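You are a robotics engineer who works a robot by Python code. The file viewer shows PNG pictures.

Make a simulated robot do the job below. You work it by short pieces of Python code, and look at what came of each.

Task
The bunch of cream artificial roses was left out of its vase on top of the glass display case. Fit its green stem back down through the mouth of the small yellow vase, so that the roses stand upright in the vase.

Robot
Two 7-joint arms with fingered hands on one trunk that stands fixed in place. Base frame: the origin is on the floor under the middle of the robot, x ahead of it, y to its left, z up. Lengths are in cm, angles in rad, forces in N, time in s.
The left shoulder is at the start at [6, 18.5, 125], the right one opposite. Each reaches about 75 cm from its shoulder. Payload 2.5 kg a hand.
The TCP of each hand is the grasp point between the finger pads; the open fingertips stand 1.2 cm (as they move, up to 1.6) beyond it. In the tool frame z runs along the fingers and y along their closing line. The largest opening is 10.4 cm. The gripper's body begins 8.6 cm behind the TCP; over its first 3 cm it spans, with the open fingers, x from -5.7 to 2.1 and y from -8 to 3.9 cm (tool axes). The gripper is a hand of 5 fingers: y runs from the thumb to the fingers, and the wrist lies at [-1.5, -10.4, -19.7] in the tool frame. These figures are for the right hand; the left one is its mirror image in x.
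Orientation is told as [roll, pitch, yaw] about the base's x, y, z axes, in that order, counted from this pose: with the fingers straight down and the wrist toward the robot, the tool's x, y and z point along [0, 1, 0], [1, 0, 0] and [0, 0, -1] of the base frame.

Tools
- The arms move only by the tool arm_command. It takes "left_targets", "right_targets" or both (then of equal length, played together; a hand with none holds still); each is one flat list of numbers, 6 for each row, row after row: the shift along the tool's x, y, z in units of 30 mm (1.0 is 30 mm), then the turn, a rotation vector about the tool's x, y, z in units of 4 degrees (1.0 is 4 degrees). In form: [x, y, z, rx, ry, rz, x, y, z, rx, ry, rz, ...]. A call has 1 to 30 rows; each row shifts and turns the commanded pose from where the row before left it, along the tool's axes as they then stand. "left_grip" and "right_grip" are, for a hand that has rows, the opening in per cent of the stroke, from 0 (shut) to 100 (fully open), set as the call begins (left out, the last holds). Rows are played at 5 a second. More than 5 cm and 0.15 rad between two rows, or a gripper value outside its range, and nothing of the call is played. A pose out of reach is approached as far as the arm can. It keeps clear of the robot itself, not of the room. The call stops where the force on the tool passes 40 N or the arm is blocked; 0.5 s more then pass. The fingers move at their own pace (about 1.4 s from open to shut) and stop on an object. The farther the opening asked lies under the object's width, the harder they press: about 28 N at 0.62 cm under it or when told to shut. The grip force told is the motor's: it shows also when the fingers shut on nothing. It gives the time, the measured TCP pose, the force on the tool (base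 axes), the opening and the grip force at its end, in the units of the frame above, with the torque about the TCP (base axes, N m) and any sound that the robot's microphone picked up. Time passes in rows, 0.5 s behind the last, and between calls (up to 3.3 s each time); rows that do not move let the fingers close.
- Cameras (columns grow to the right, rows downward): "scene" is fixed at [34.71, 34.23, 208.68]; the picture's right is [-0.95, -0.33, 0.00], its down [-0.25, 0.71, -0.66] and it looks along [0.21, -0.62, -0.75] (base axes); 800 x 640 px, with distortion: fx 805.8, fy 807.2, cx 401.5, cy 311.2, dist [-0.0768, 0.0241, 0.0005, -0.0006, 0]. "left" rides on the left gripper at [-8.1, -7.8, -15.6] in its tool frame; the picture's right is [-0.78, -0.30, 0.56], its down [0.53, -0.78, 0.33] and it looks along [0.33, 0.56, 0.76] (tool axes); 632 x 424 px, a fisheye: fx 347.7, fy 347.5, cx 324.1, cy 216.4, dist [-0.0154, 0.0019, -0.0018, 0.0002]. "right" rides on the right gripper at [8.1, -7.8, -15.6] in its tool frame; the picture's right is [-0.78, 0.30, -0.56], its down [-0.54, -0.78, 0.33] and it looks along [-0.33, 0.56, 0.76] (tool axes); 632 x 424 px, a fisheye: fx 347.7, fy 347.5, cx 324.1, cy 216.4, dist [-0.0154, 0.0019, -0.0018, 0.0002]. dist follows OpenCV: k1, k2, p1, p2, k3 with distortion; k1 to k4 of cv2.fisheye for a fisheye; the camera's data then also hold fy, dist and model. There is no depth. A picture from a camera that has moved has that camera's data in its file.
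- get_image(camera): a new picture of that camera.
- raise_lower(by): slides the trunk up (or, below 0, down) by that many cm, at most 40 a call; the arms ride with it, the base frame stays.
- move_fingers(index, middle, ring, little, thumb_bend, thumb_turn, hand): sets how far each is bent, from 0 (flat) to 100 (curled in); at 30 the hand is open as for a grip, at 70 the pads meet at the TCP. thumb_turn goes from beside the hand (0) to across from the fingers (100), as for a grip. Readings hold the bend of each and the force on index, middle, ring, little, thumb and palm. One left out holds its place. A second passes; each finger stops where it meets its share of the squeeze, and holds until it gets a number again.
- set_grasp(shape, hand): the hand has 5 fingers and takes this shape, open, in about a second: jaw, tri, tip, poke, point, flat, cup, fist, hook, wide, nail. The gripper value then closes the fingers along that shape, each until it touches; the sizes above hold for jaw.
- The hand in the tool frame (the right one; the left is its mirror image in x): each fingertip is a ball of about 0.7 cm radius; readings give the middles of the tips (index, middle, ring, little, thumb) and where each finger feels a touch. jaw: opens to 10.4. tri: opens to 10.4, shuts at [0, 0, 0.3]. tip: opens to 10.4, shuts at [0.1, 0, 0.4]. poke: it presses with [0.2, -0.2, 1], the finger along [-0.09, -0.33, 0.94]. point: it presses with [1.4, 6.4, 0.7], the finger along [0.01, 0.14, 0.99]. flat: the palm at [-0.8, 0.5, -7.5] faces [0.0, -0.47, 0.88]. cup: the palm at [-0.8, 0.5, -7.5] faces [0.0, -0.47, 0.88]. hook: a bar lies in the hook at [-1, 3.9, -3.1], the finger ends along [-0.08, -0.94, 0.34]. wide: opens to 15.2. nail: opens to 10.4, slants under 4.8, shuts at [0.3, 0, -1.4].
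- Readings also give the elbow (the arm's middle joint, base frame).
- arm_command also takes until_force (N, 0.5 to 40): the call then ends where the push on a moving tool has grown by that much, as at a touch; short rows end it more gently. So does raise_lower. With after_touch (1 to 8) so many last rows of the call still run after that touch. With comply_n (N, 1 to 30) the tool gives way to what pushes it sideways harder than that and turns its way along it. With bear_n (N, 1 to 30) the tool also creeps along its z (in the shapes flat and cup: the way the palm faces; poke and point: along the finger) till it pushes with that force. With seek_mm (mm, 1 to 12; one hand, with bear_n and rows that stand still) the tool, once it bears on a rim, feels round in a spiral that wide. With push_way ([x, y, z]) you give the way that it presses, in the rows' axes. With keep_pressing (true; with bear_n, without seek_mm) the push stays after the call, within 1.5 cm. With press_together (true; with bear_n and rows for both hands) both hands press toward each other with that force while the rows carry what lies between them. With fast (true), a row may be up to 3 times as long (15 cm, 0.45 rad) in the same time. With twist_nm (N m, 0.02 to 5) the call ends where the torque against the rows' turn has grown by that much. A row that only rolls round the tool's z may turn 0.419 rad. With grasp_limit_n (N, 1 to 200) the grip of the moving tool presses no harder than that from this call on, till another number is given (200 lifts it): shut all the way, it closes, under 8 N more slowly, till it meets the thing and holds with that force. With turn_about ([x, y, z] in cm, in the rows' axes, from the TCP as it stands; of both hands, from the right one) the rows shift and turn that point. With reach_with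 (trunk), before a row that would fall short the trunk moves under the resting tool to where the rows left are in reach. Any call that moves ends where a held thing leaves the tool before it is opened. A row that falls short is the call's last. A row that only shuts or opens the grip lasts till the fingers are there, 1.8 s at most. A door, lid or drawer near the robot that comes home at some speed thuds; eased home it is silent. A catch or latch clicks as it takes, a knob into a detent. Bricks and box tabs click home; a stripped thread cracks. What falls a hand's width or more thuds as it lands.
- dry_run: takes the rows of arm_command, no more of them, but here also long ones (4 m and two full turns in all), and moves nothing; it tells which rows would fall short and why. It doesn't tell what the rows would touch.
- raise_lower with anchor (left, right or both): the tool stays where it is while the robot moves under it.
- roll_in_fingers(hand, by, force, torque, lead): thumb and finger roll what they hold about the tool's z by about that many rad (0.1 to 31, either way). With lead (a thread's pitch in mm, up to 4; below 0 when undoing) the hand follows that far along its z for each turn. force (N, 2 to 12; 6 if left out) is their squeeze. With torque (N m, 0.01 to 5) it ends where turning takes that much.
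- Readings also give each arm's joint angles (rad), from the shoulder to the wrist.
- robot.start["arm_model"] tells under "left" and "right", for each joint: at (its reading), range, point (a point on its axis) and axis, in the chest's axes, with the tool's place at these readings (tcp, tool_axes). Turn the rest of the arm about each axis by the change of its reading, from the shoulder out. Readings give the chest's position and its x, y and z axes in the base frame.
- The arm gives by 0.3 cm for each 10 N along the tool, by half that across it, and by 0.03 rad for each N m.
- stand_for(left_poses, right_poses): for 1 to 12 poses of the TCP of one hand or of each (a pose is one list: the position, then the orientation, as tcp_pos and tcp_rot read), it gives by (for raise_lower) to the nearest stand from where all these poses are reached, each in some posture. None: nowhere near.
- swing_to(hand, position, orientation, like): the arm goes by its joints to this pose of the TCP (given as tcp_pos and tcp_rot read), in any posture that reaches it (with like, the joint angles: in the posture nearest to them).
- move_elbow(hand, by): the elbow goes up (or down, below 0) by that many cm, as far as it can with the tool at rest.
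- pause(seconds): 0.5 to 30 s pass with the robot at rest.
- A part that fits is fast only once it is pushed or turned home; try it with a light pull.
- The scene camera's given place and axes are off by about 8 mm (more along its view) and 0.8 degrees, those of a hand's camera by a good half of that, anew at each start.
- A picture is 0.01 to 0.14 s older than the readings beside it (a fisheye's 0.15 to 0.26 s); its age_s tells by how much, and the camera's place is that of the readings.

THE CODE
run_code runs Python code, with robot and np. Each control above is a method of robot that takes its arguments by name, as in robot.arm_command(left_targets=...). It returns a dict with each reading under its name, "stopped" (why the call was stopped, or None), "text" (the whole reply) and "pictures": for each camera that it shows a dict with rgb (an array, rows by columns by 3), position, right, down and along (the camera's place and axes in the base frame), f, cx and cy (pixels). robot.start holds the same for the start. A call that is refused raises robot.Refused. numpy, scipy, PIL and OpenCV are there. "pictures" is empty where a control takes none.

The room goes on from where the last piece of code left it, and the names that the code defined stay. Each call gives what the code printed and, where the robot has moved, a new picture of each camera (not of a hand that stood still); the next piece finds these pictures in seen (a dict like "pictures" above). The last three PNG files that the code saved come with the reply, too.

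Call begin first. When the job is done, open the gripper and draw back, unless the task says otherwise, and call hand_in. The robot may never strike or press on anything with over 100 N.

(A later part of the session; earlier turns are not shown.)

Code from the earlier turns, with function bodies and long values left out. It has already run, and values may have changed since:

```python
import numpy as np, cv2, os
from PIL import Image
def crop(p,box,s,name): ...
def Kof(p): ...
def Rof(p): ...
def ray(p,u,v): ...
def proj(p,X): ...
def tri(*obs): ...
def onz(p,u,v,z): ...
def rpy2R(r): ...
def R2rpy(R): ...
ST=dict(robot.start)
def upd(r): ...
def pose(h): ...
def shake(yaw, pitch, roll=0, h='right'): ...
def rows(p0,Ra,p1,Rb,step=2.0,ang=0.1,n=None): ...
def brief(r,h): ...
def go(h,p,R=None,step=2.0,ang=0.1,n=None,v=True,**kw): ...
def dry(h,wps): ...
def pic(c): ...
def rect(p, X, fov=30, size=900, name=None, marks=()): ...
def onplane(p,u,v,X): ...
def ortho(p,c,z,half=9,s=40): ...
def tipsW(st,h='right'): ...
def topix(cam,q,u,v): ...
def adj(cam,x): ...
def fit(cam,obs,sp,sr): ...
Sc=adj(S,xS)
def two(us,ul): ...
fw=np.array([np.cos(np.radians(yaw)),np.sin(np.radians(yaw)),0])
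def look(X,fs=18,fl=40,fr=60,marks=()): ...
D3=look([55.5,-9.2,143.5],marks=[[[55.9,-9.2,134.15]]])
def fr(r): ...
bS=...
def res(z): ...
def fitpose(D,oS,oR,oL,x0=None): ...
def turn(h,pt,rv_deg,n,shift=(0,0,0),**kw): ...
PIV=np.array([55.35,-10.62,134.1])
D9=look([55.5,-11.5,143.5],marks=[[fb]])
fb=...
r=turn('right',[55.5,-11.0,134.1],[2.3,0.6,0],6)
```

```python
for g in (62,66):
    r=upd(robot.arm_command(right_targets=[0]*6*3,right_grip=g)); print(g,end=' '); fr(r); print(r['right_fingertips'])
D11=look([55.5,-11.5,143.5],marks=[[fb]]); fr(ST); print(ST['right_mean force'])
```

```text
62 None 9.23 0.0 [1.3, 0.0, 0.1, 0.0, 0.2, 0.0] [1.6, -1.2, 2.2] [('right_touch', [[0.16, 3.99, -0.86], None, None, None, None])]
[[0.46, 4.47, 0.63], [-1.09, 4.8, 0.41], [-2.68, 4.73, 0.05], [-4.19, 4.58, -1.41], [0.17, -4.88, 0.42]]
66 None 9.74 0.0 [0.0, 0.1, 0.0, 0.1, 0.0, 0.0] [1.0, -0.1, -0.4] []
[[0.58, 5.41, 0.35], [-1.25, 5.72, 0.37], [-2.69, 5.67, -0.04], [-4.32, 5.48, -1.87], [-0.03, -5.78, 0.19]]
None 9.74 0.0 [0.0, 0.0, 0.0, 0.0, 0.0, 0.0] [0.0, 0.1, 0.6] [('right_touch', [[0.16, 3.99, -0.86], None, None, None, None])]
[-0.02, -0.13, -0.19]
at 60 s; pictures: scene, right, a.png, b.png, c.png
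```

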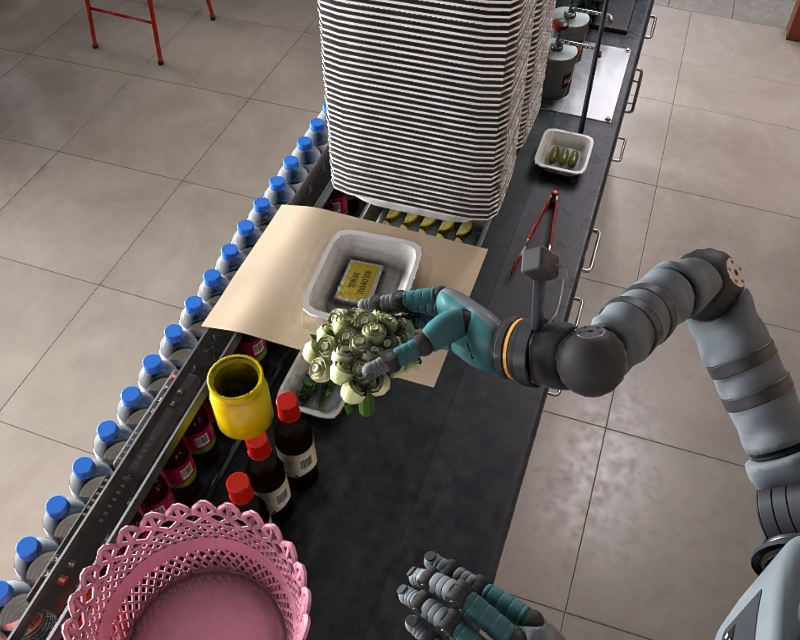

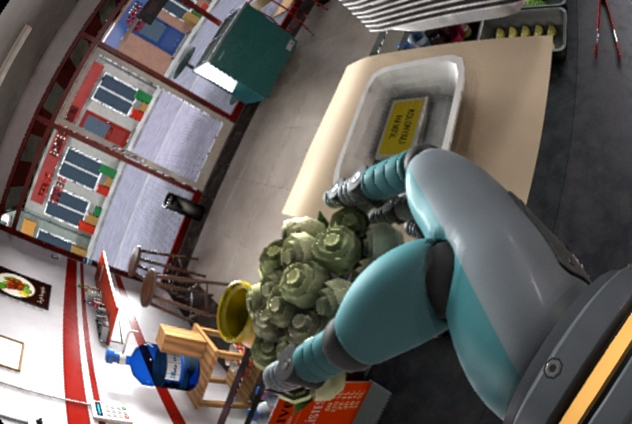

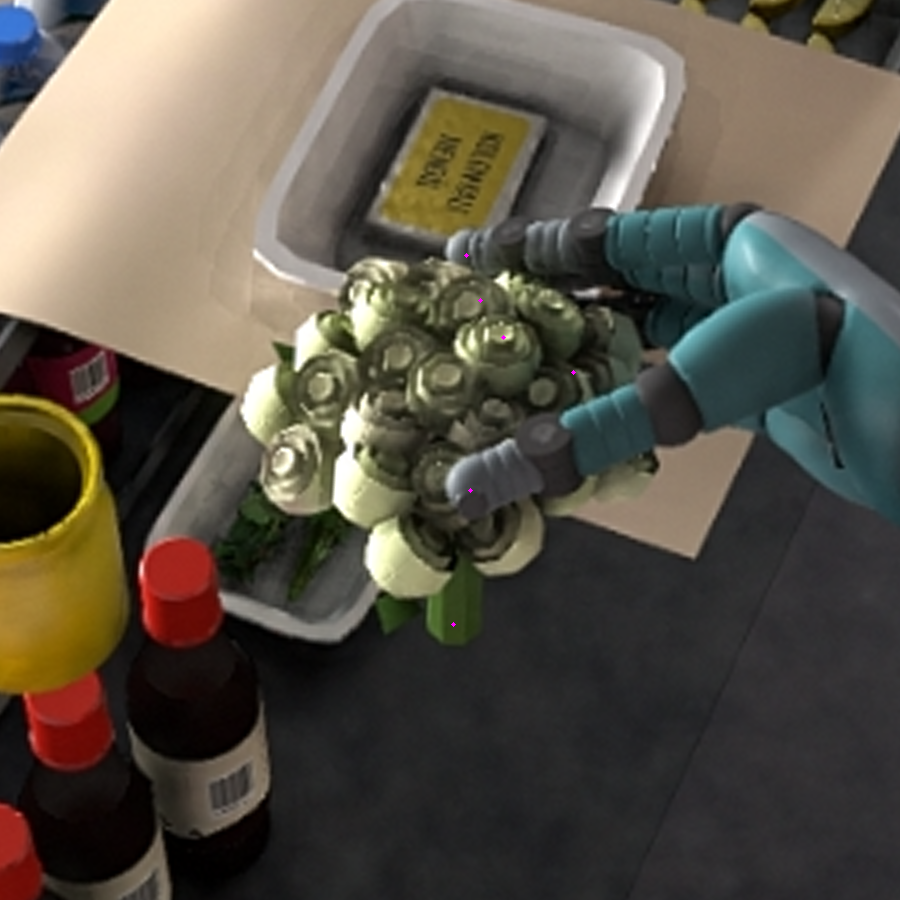

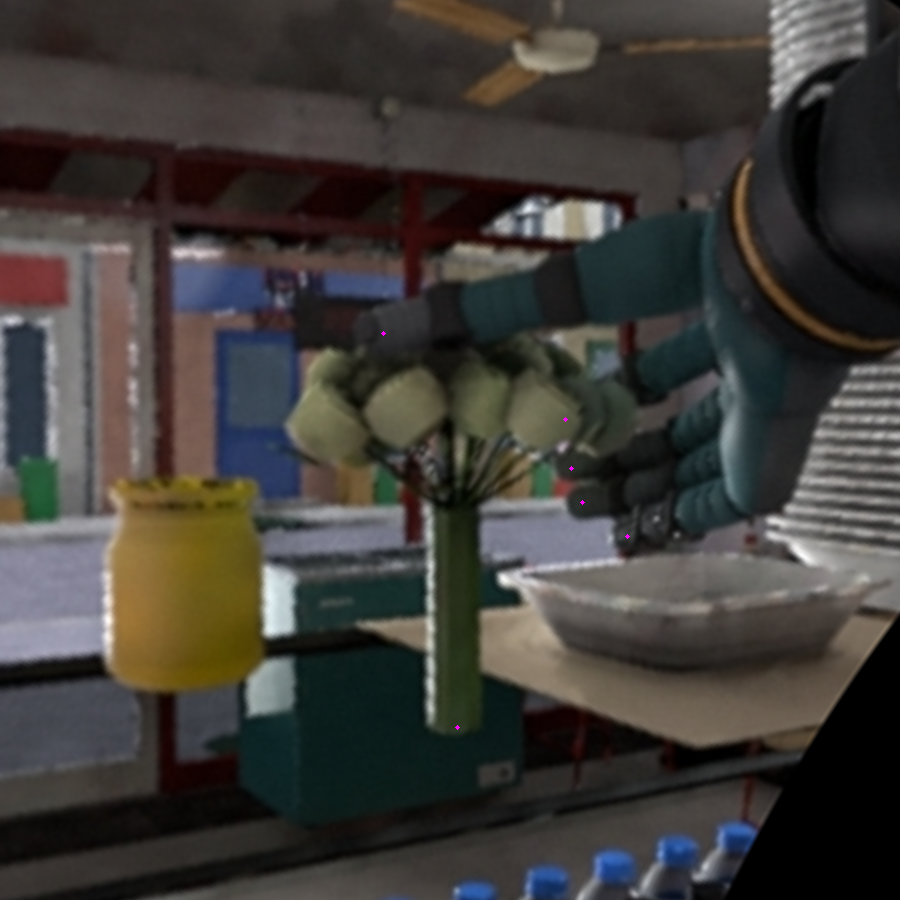

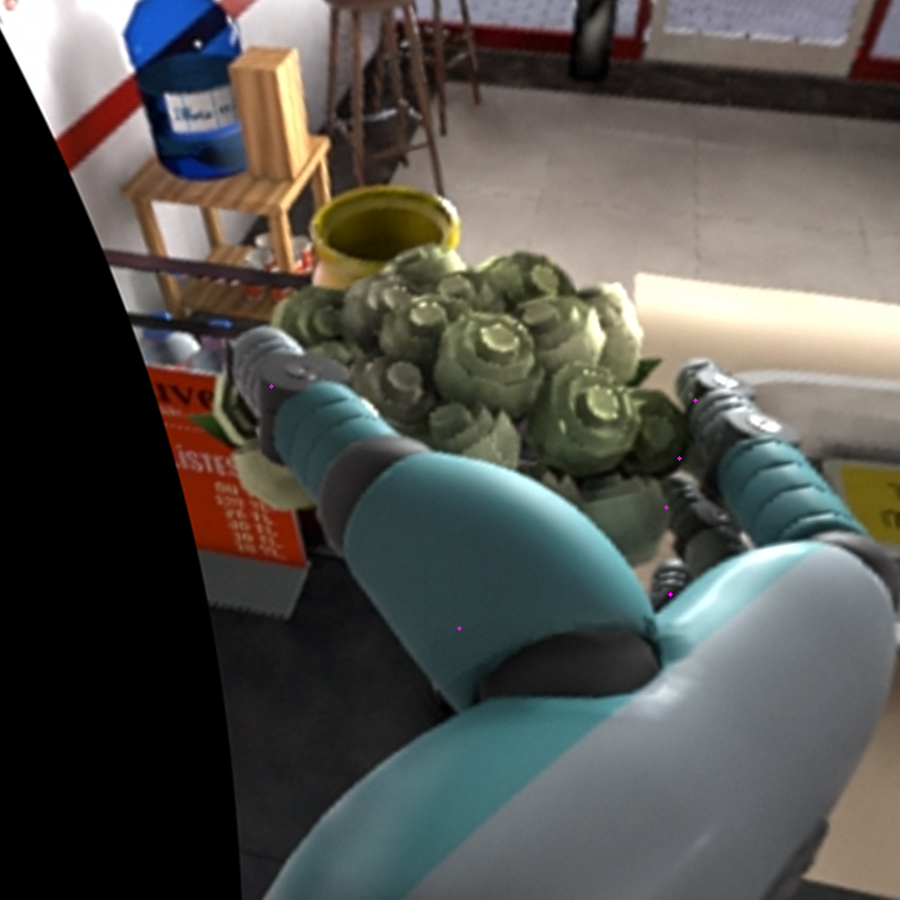

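```python
upd(robot.pause(seconds=2))
for g in (72,80,100):
    r=upd(robot.arm_command(right_targets=[0]*6*4,right_grip=g)); print(g,end=' '); fr(r)
p,R=pose('right')
r=go('right',p-4*fw+[0,0,1.0],R,step=0.4,v=False); fr(r)
r=go('right',p-12*fw+[0,0,1.5],R,step=1.0,v=False); fr(r)
D12=look([55.5,-11.5,142],marks=[[fb]],fr=45)
```

```text
72 None 10.91 0.0 [0.1, 0.1, 0.0, 0.0, 0.0, 0.0] [0.1, 1.4, -0.6] []
80 None 12.3 0.1 [0.0, 0.0, 0.1, 0.1, 0.0, 0.0] [0.4, 0.0, 0.2] []
100 None 15.2 0.1 [0.0, 0.1, 0.0, 0.0, 0.1, 0.1] [-0.5, -0.5, 0.7] []
None 15.2 0.1 [0.0, 0.0, 0.0, 0.1, 0.0, 0.1] [-0.1, -0.2, 0.0] []
None 15.2 0.0 [0.1, 0.0, 0.0, 0.1, 0.0, 0.1] [0.4, 0.5, 0.3] []
at 72 s; pictures: scene, right, a.png, b.png, c.png
```

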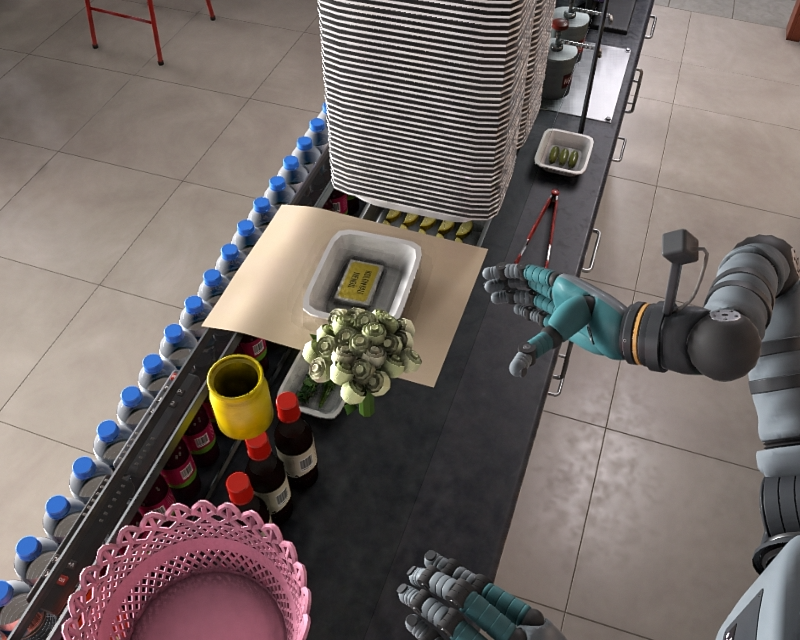

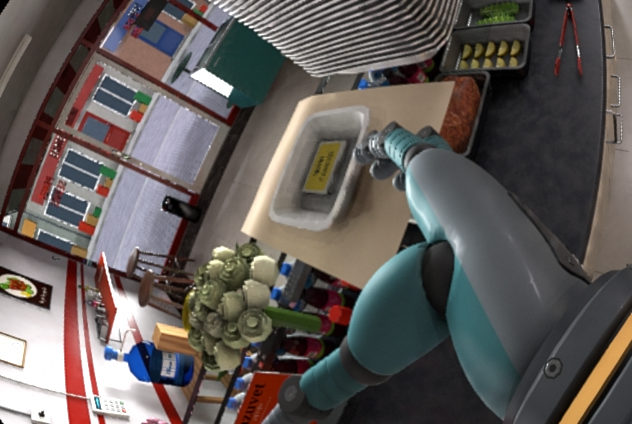

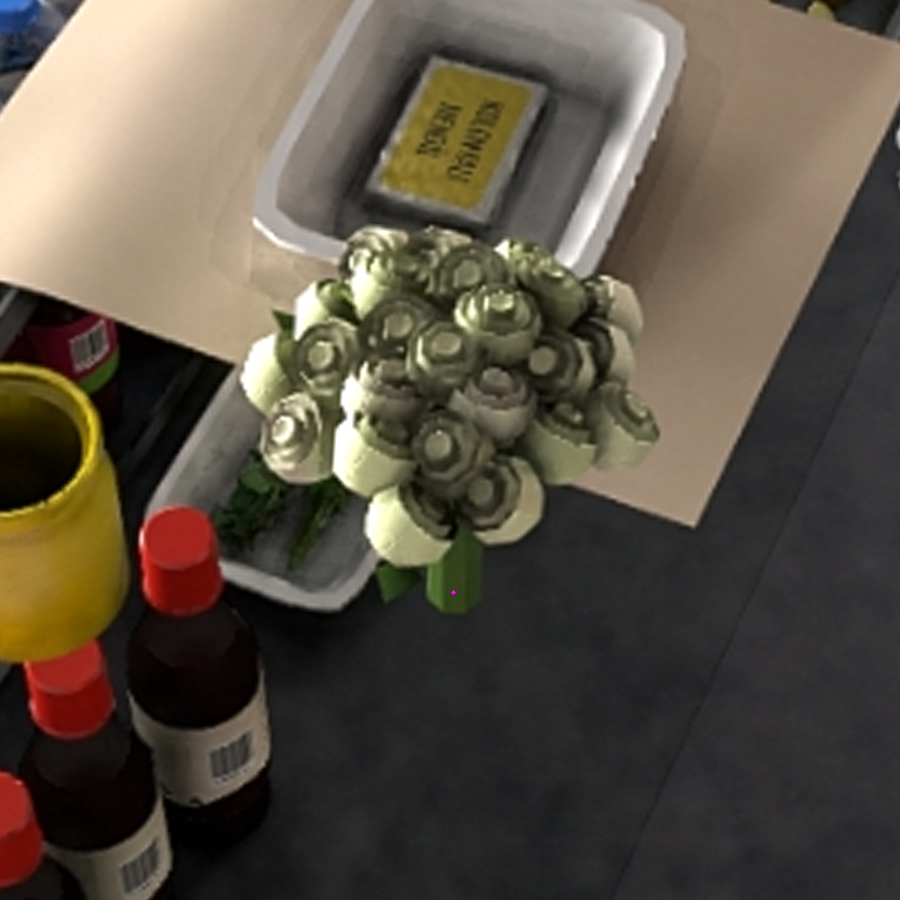

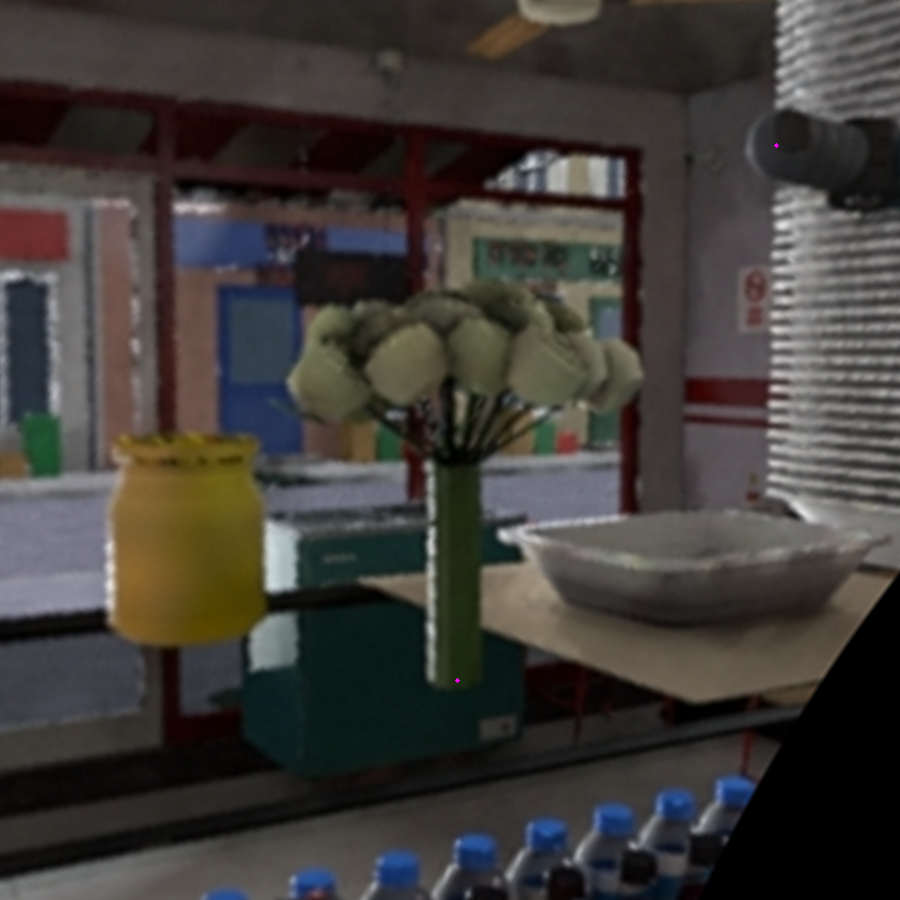

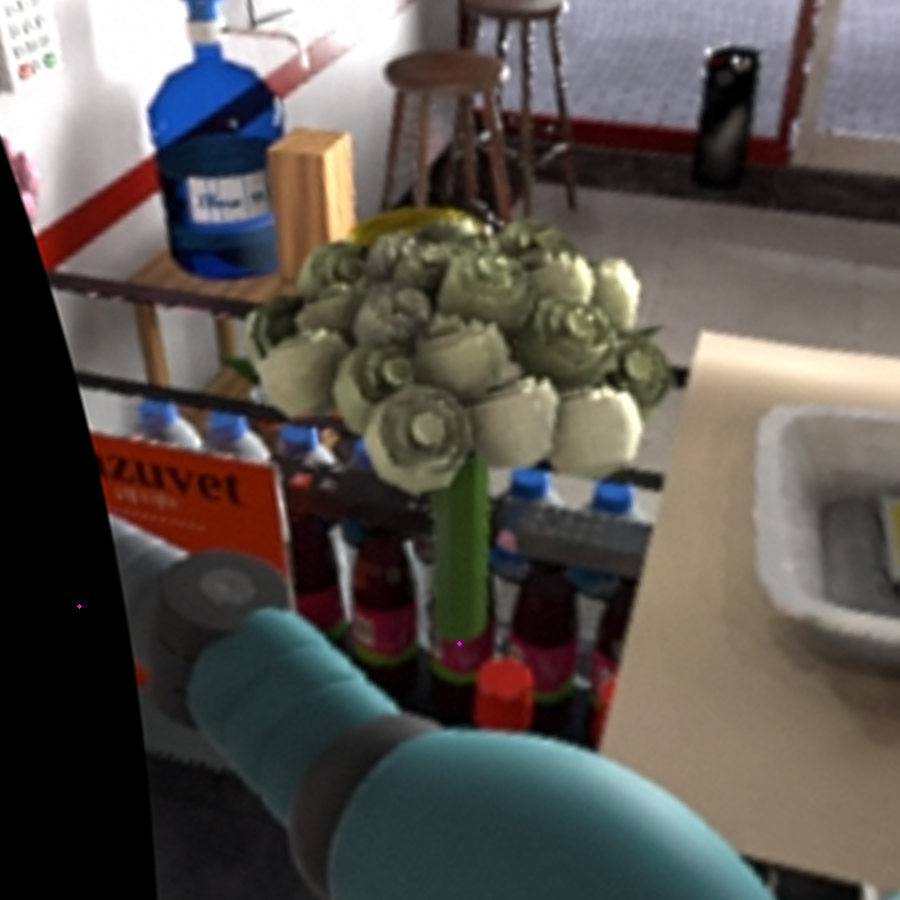

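```python
qs,ql=D12['qs'],D12['ql']
print('foot',tri((qs,454,594),(ql,454,682)))
print('paper near-left',tri((qs,695,527),(ql,700,700)))
print('paper far-left',tri((Sc,180+88/4,290+145/4),(ql,358,578)))
print('tray far-left',tri((qs,258,222),(ql,503,533)))
for n,uv in dict(trayNL=(575,275),trayNL2=(612,240),trayFL=(262,225)).items(): print(n,onz(qs,*uv,138.0))
RL=rpy2R([0,np.radians(-62),np.radians(-30)])
dry('left',[([40,11,142],RL,6)])
r=go('left',[40,11,142],RL,step=1,ang=0.05,v=False); print(r['stopped'],r['left_tcp_pos'],r['left_joint angles'],r['left_elbow'])
yaw=35; RC=shake(yaw,0); fw=np.array([np.cos(np.radians(yaw)),np.sin(np.radians(yaw)),0]); lf=np.array([-fw[1],fw[0],0])
STEM=np.array([55.6,-11.75,134.15]); VASE=np.array([67.6,-6.5,141.8])
A=STEM-14*fw+[0,0,9]
dry('right',[(A,RC,8),(STEM+2*fw+[0,0,6.8],RC,5),(STEM+2*fw+[0,0,16.5],RC,3),(VASE+2*fw+[0,0,9],RC,4),(VASE+2*fw+[0,0,-0.5],RC,3)])
print(A)
```

```text
foot (array([ 55.51, -11.73, 134.1 ]), [0.06, 0.06])
paper near-left (array([ 49.49, -17.28, 134.14]), [0.0, 0.0])
paper far-left (array([ 79.29, -18.59, 132.83]), [0.95, 0.95])
tray far-left (array([ 66.77, -20.88, 137.1 ]), [0.06, 0.06])
trayNL [ 55.93 -22.41 138.  ]
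trayNL2 [ 55.4 -24.3 138. ]
trayFL [ 66.18 -20.19 138.  ]
every row is in reach
left fingertips at the last pose, as now bent (base frame): [[42.3, 8.9, 147.0], [43.2, 10.3, 147.0], [43.8, 11.9, 147.3], [43.0, 14.1, 147.9], [37.7, 12.2, 136.7]]
None [40.07, 10.95, 141.87] [2.149, 1.417, -1.435, 2.494, -2.334, 0.668, -1.901] [10.67, 44.86, 132.88]
every row is in reach
right fingertips at the last pose, as now bent (base frame): [[72.8, -13.1, 142.1], [73.0, -13.0, 140.4], [72.7, -13.3, 138.7], [70.6, -14.0, 136.8], [63.3, 0.5, 141.5]]
[ 44.13187138 -19.78007011 143.15      ]
at 73 s; pictures: scene, left
```

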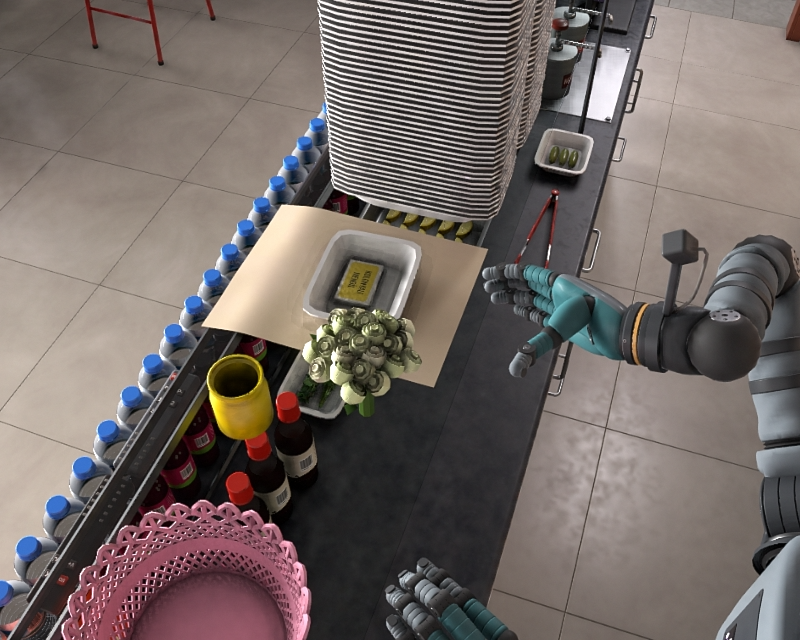

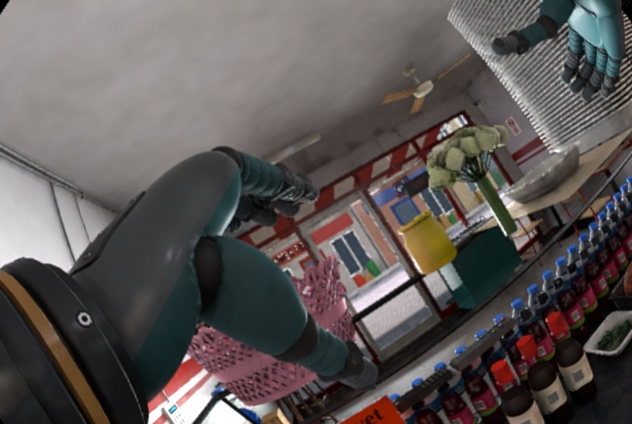

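```python
upd(robot.set_grasp(shape='jaw',hand='right'))
r=go('right',A,RC,step=1.0,ang=0.05,v=False)
r=upd(robot.arm_command(right_targets=[0]*6*5,right_grip=68)); brief(r,'right')
p,R=pose('right')
D13=look(p-3*fw+[0,0,-1],fs=18,fl=36,marks=[[p]])
rect(D13['left'],[55.6,-11.75,140],26,name='c.png',marks=[[[55.6,-11.75,z] for z in range(134,148)]])
```

```text
stopped: None
  tcp_pos [44.23, -19.73, 143.18]
  tcp_rot [1.576, 0.004, -0.962]
  contact_force [-0.2, 0.3, 0.0]
  ft_torque [0.0, 0.01, 0.0]
  gripper_width 7.1
  gripper_force 0.0
  bend [43.0, 42.0, 43.0, 43.0, 43.0, 99.0]
  finger forces [0.0, 0.0, 0.1, 0.0, 0.1, 0.0]
  fingertips [[0.67, 4.14, 0.42], [-1.15, 4.29, 0.38], [-2.6, 4.32, -0.02], [-4.22, 4.37, -1.3], [0.01, -4.35, 0.3]]
  joint angles [2.236, 1.379, -1.56, 2.494, 0.712, -1.255, 2.854]
  elbow [11.52, -44.59, 133.43]
at 79 s; pictures: scene, right, a.png, b.png, c.png
```

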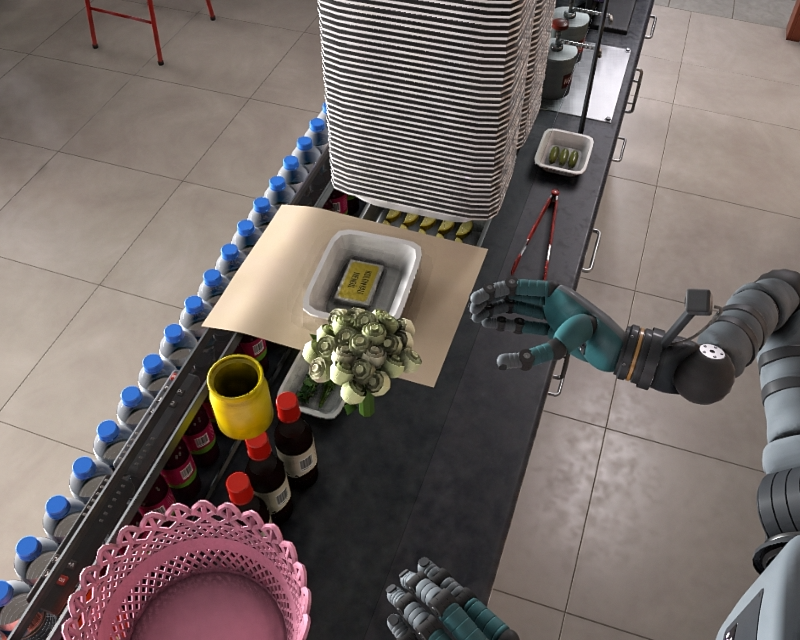

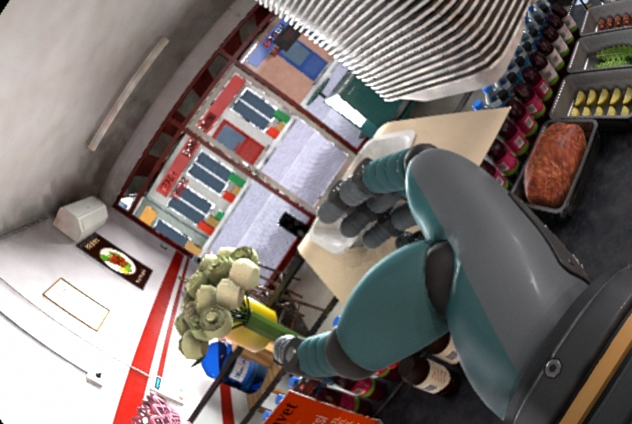

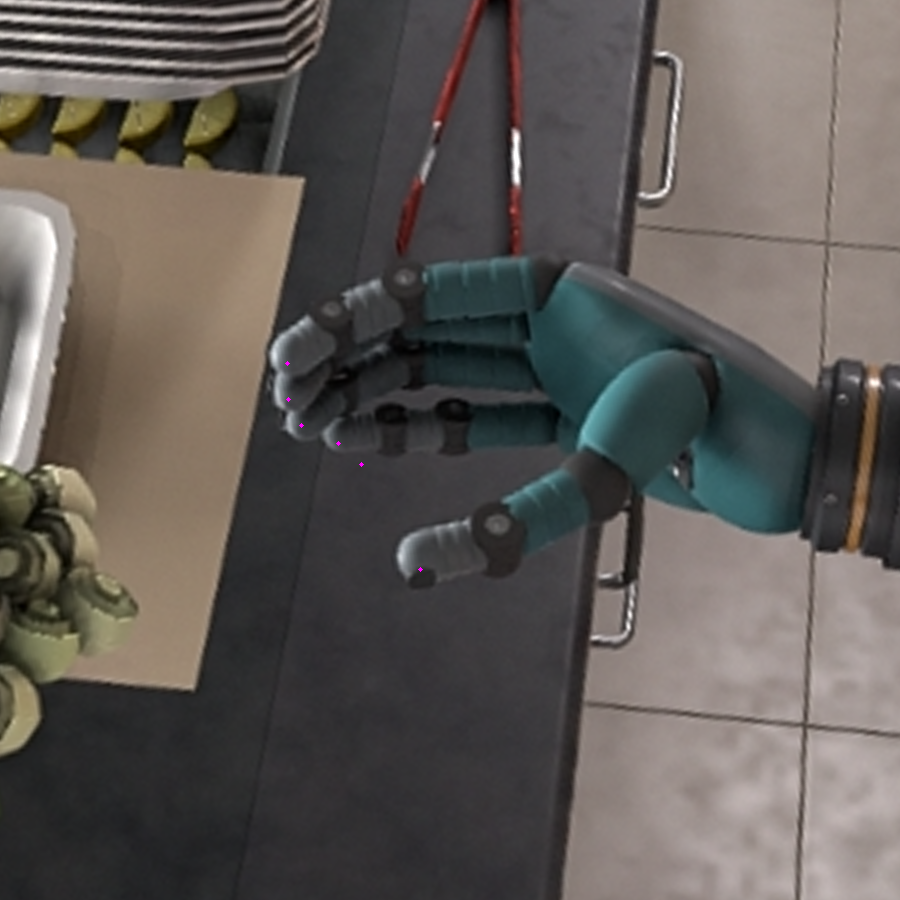

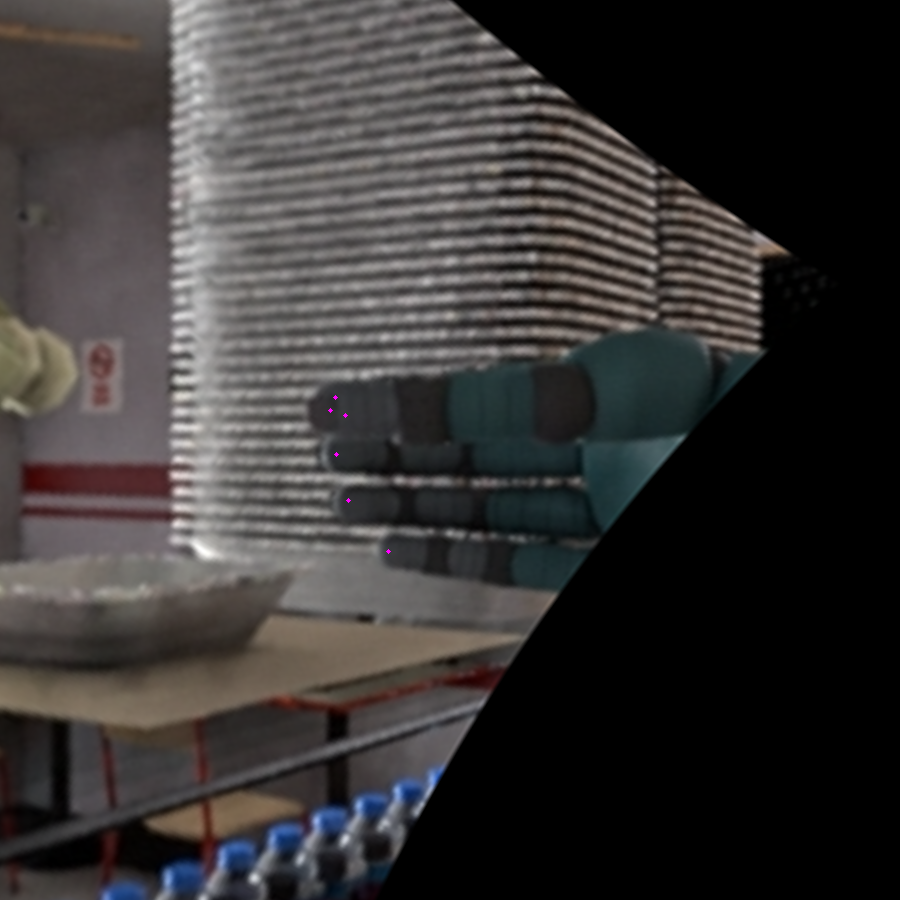

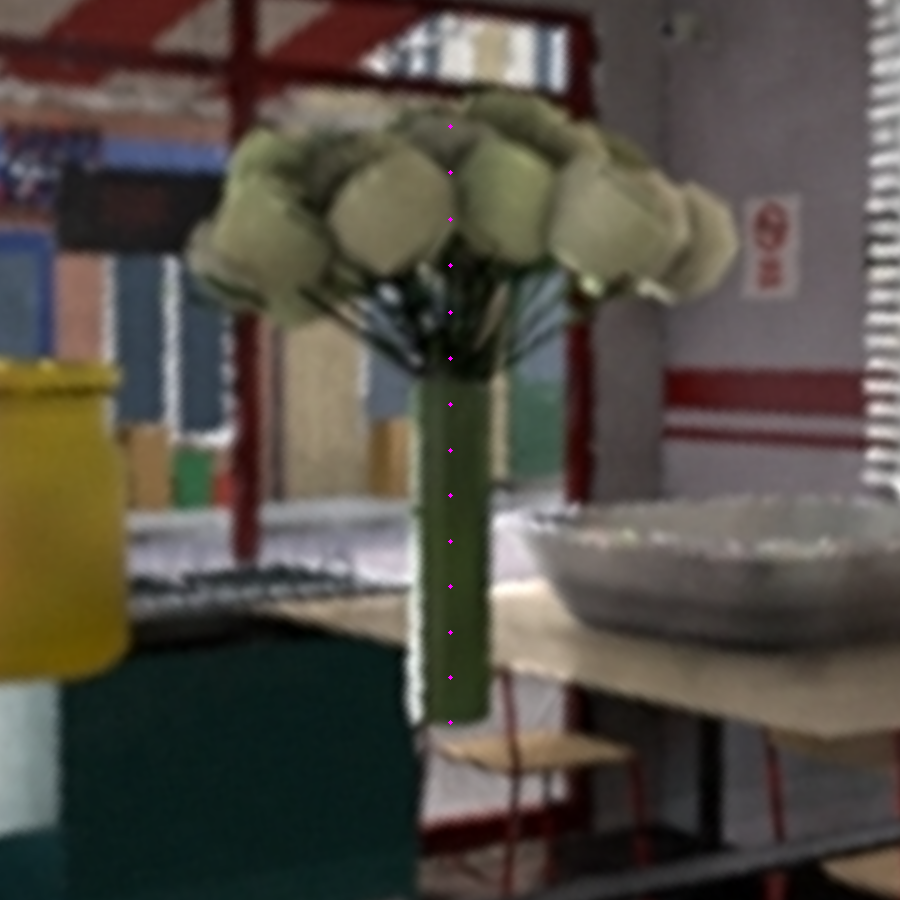

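```python
r=upd(robot.set_grasp(shape='tri',hand='right')); print(r['right_bend'],r['right_fingertips'])
for g in (50,17):
    r=upd(robot.arm_command(right_targets=[0]*6*6,right_grip=g,grasp_limit_n=10)); print(g,r['right_gripper_width'],r['right_bend'],r['right_fingertips'])
p,R=pose('right')
D14=look(p-3*fw+[0,0,-1],fs=14,fl=30,fr=50,marks=[[p]])
def toolortho(cam,p,R,x,half=8,s=50,cz=-3):
    n=int(2*half*s); u,v=np.meshgrid(np.arange(n),np.arange(n))
    T=np.stack([np.full(u.shape,x),u/s-half,cz+half-v/s],-1).reshape(-1,3)
    uv=proj(cam,p+T@R.T).reshape(n,n,2).astype(np.float32)
    im=cv2.remap(cam['rgb'],uv[...,0],uv[...,1],cv2.INTER_CUBIC)
    for y in range(-7,8):
        for z in range(-10,5): cv2.circle(im,(int((y+half)*s),int((cz+half-z)*s)),1 if (y,z)!=(0,0) else 4,(255,0,255),-1)
    return im
Image.fromarray(np.hstack([toolortho(D13['scene'],p,R,0.4),toolortho(D14['scene'],p,R,0.4)])).save('a.png')
```

```text
[30.0, 30.0, 93.0, 92.0, 34.0, 97.0] [[0.89, 5.79, 0.4], [-0.81, 5.97, 0.47], [-2.51, -0.71, -5.19], [-3.59, -0.9, -5.59], [-0.04, -5.78, 0.16]]
50 5.24 [50.0, 50.0, 95.0, 96.0, 51.0, 100.0] [[0.82, 3.29, 0.37], [-0.74, 3.35, 0.41], [-2.57, -0.75, -5.63], [-3.74, -0.81, -6.18], [0.05, -3.39, 0.32]]
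17 1.89 [63.0, 63.0, 95.0, 96.0, 62.0, 100.0] [[0.84, 1.52, 0.37], [-0.96, 1.6, 0.35], [-2.57, -0.75, -5.63], [-3.74, -0.81, -6.18], [-0.03, -1.72, 0.31]]
at 85 s; pictures: scene, right, b.png, c.png, a.png
```

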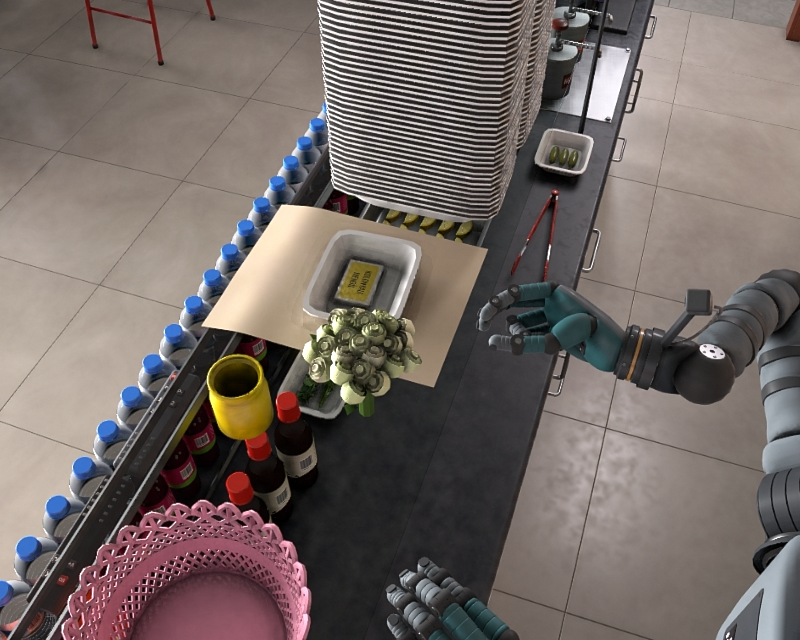

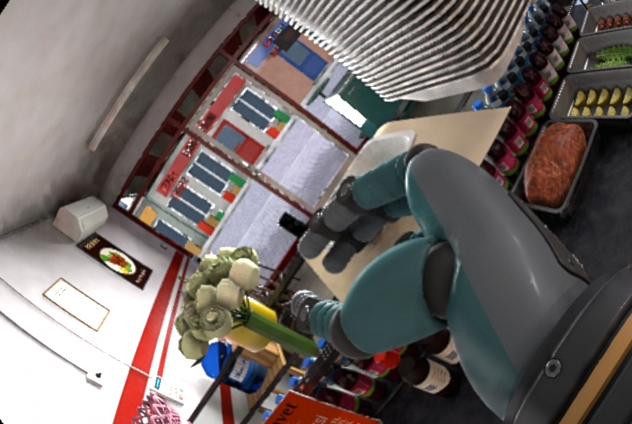

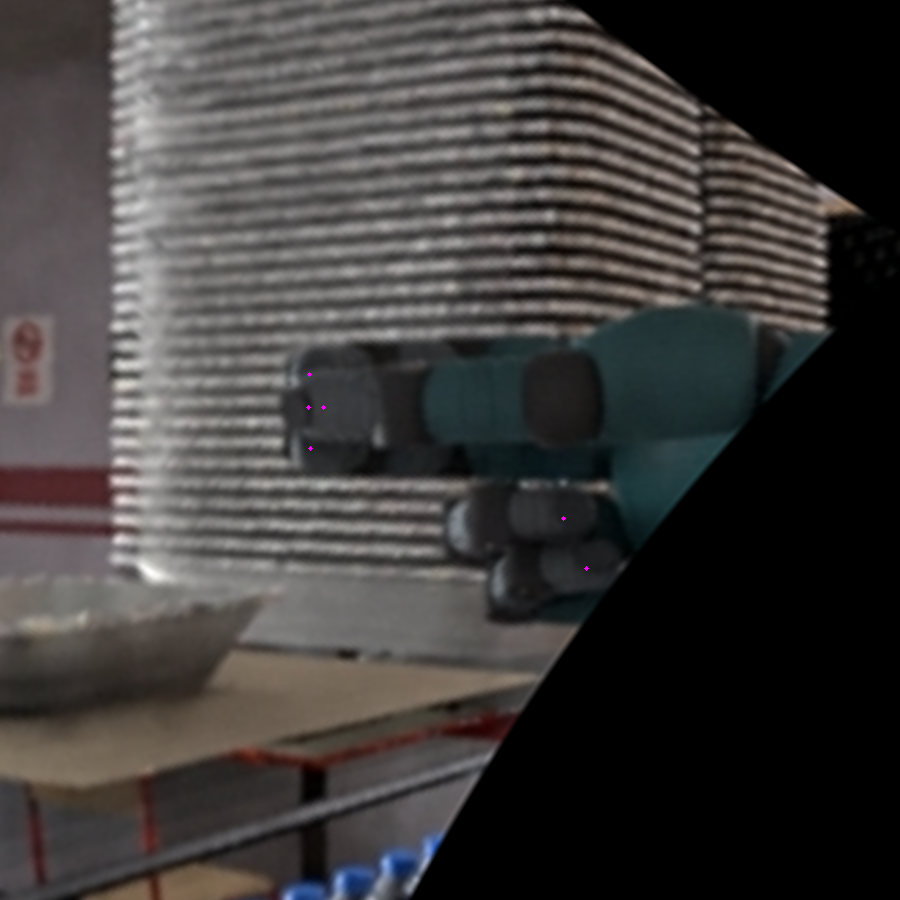

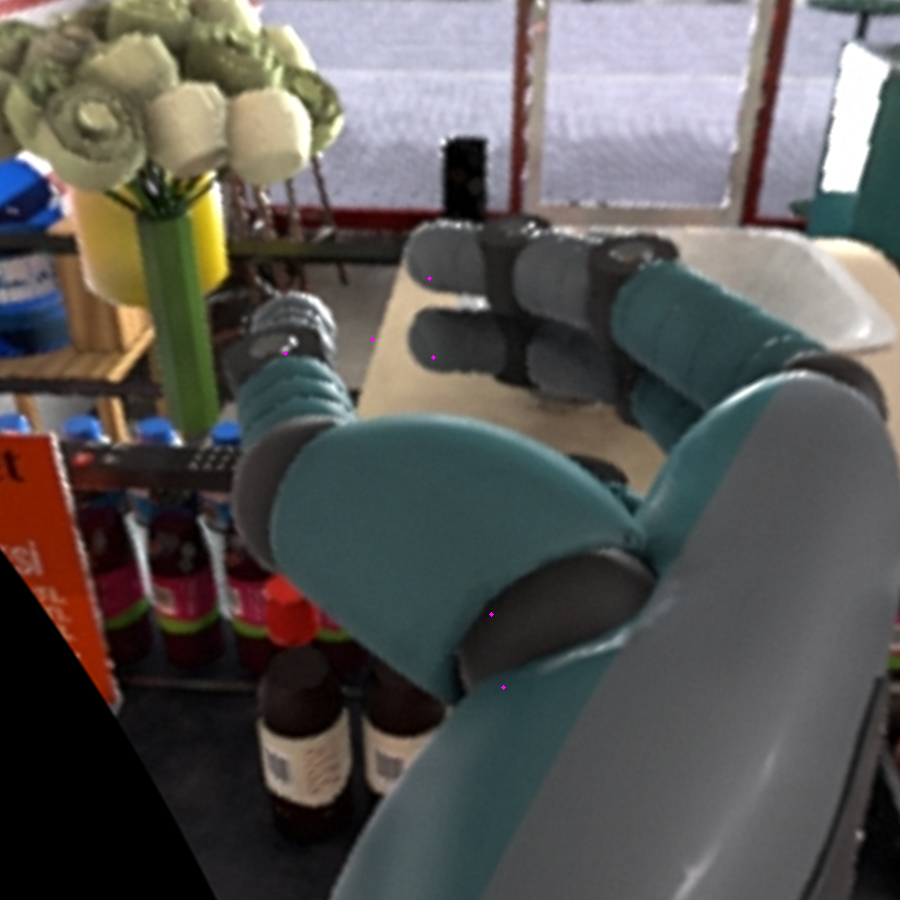

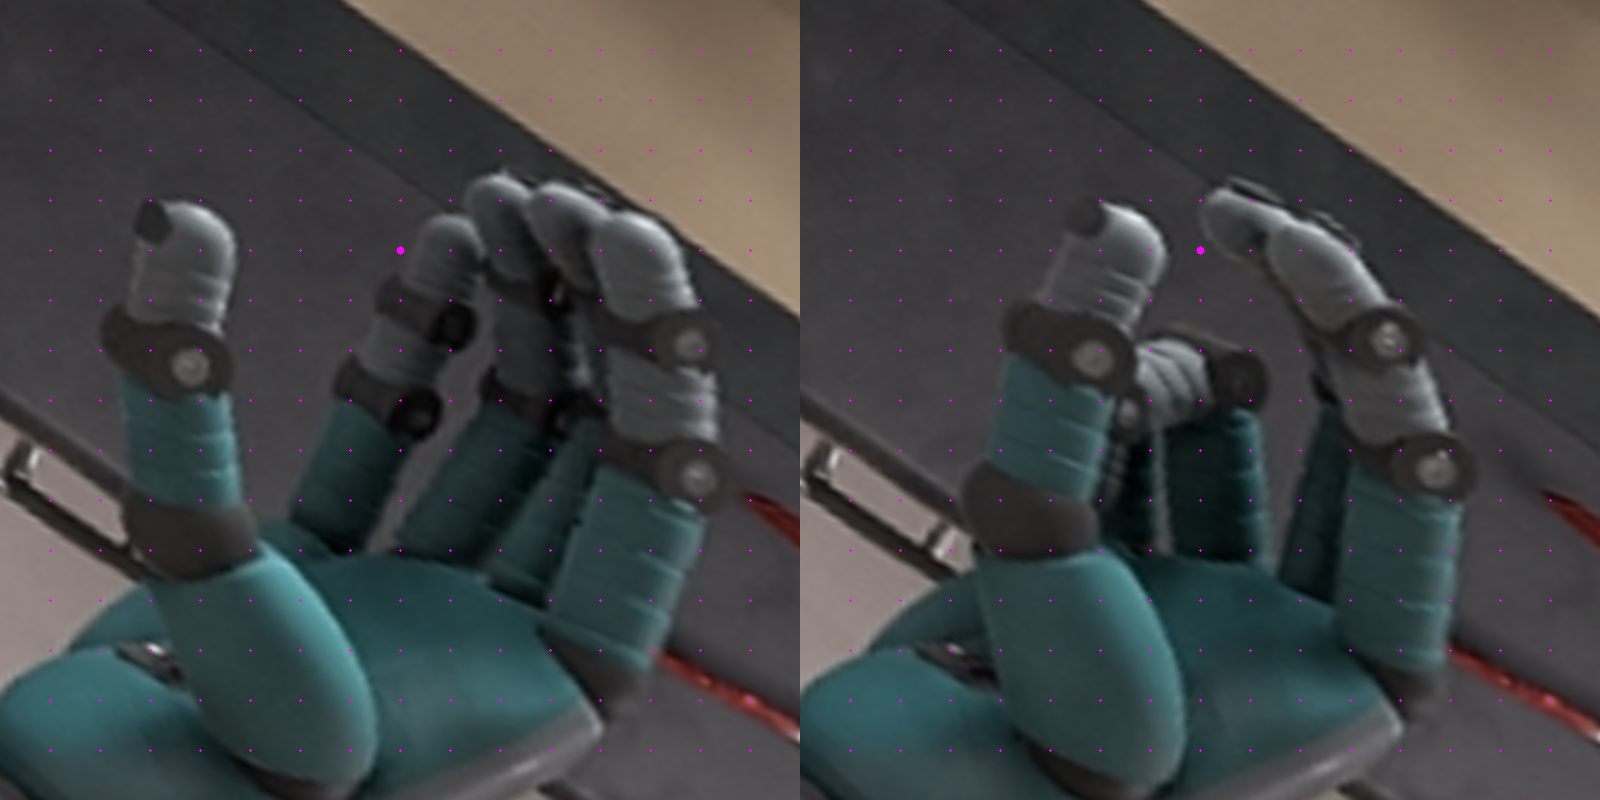

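```python
def mf(**kw):
    r=upd(robot.move_fingers(hand='right',**kw)); print(r['stopped'],r['right_shape'],r['right_gripper_width'],r['right_bend'],r['right_finger forces'],r['right_fingertips'],r.get('right_touch')); return r
mf(index=45,middle=45,thumb_bend=45)
mf(ring=28,little=28)
mf(index=56,middle=56,thumb_bend=56)
mf(index=63,middle=63,thumb_bend=63)
mf(index=45,middle=45,thumb_bend=45)
p,R=pose('right')
D15=look(p-3*fw+[0,0,-1],fs=14,fl=30,fr=50,marks=[[p]])
```

```text
None fingers 5.45 [53.0, 54.0, 95.0, 96.0, 48.0, 100.0] [0.0, 0.0, 0.0, 0.0, 0.1, 0.0] [[0.46, 2.82, 0.55], [-1.08, 2.77, 0.44], [-2.57, -0.75, -5.63], [-3.74, -0.81, -6.18], [-0.31, -4.06, 0.22]] None
None fingers 6.58 [45.0, 45.0, 88.0, 89.0, 46.0, 100.0] [0.0, 0.1, 0.1, 0.0, 0.0, 0.0] [[0.6, 4.01, 0.44], [-1.11, 3.99, 0.4], [-2.72, -0.61, -4.37], [-3.86, -0.66, -5.08], [-0.32, -4.09, 0.29]] None
None fingers 3.68 [56.0, 56.0, 79.0, 81.0, 56.0, 100.0] [0.0, 0.0, 0.0, 0.0, 0.0, 0.1] [[0.59, 2.58, 0.46], [-1.16, 2.52, 0.44], [-2.68, 0.49, -2.75], [-3.87, -0.01, -3.77], [-0.19, -2.58, 0.3]] None
None fingers 1.99 [62.0, 63.0, 70.0, 73.0, 63.0, 100.0] [0.1, 0.0, 0.0, 0.0, 0.0, 0.0] [[0.52, 1.56, 0.4], [-1.12, 1.56, 0.43], [-2.69, 2.08, -1.71], [-4.5, 1.24, -2.8], [0.03, -1.76, 0.34]] None
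None fingers 5.71 [51.0, 51.0, 57.0, 70.0, 47.0, 100.0] [0.0, 0.1, 0.0, 0.0, 0.1, 0.0] [[0.53, 3.19, 0.53], [-1.02, 3.19, 0.44], [-2.73, 3.03, -1.17], [-4.05, 1.79, -2.38], [-0.34, -3.97, 0.35]] None
at 92 s; pictures: scene, right, a.png, b.png, c.png
```

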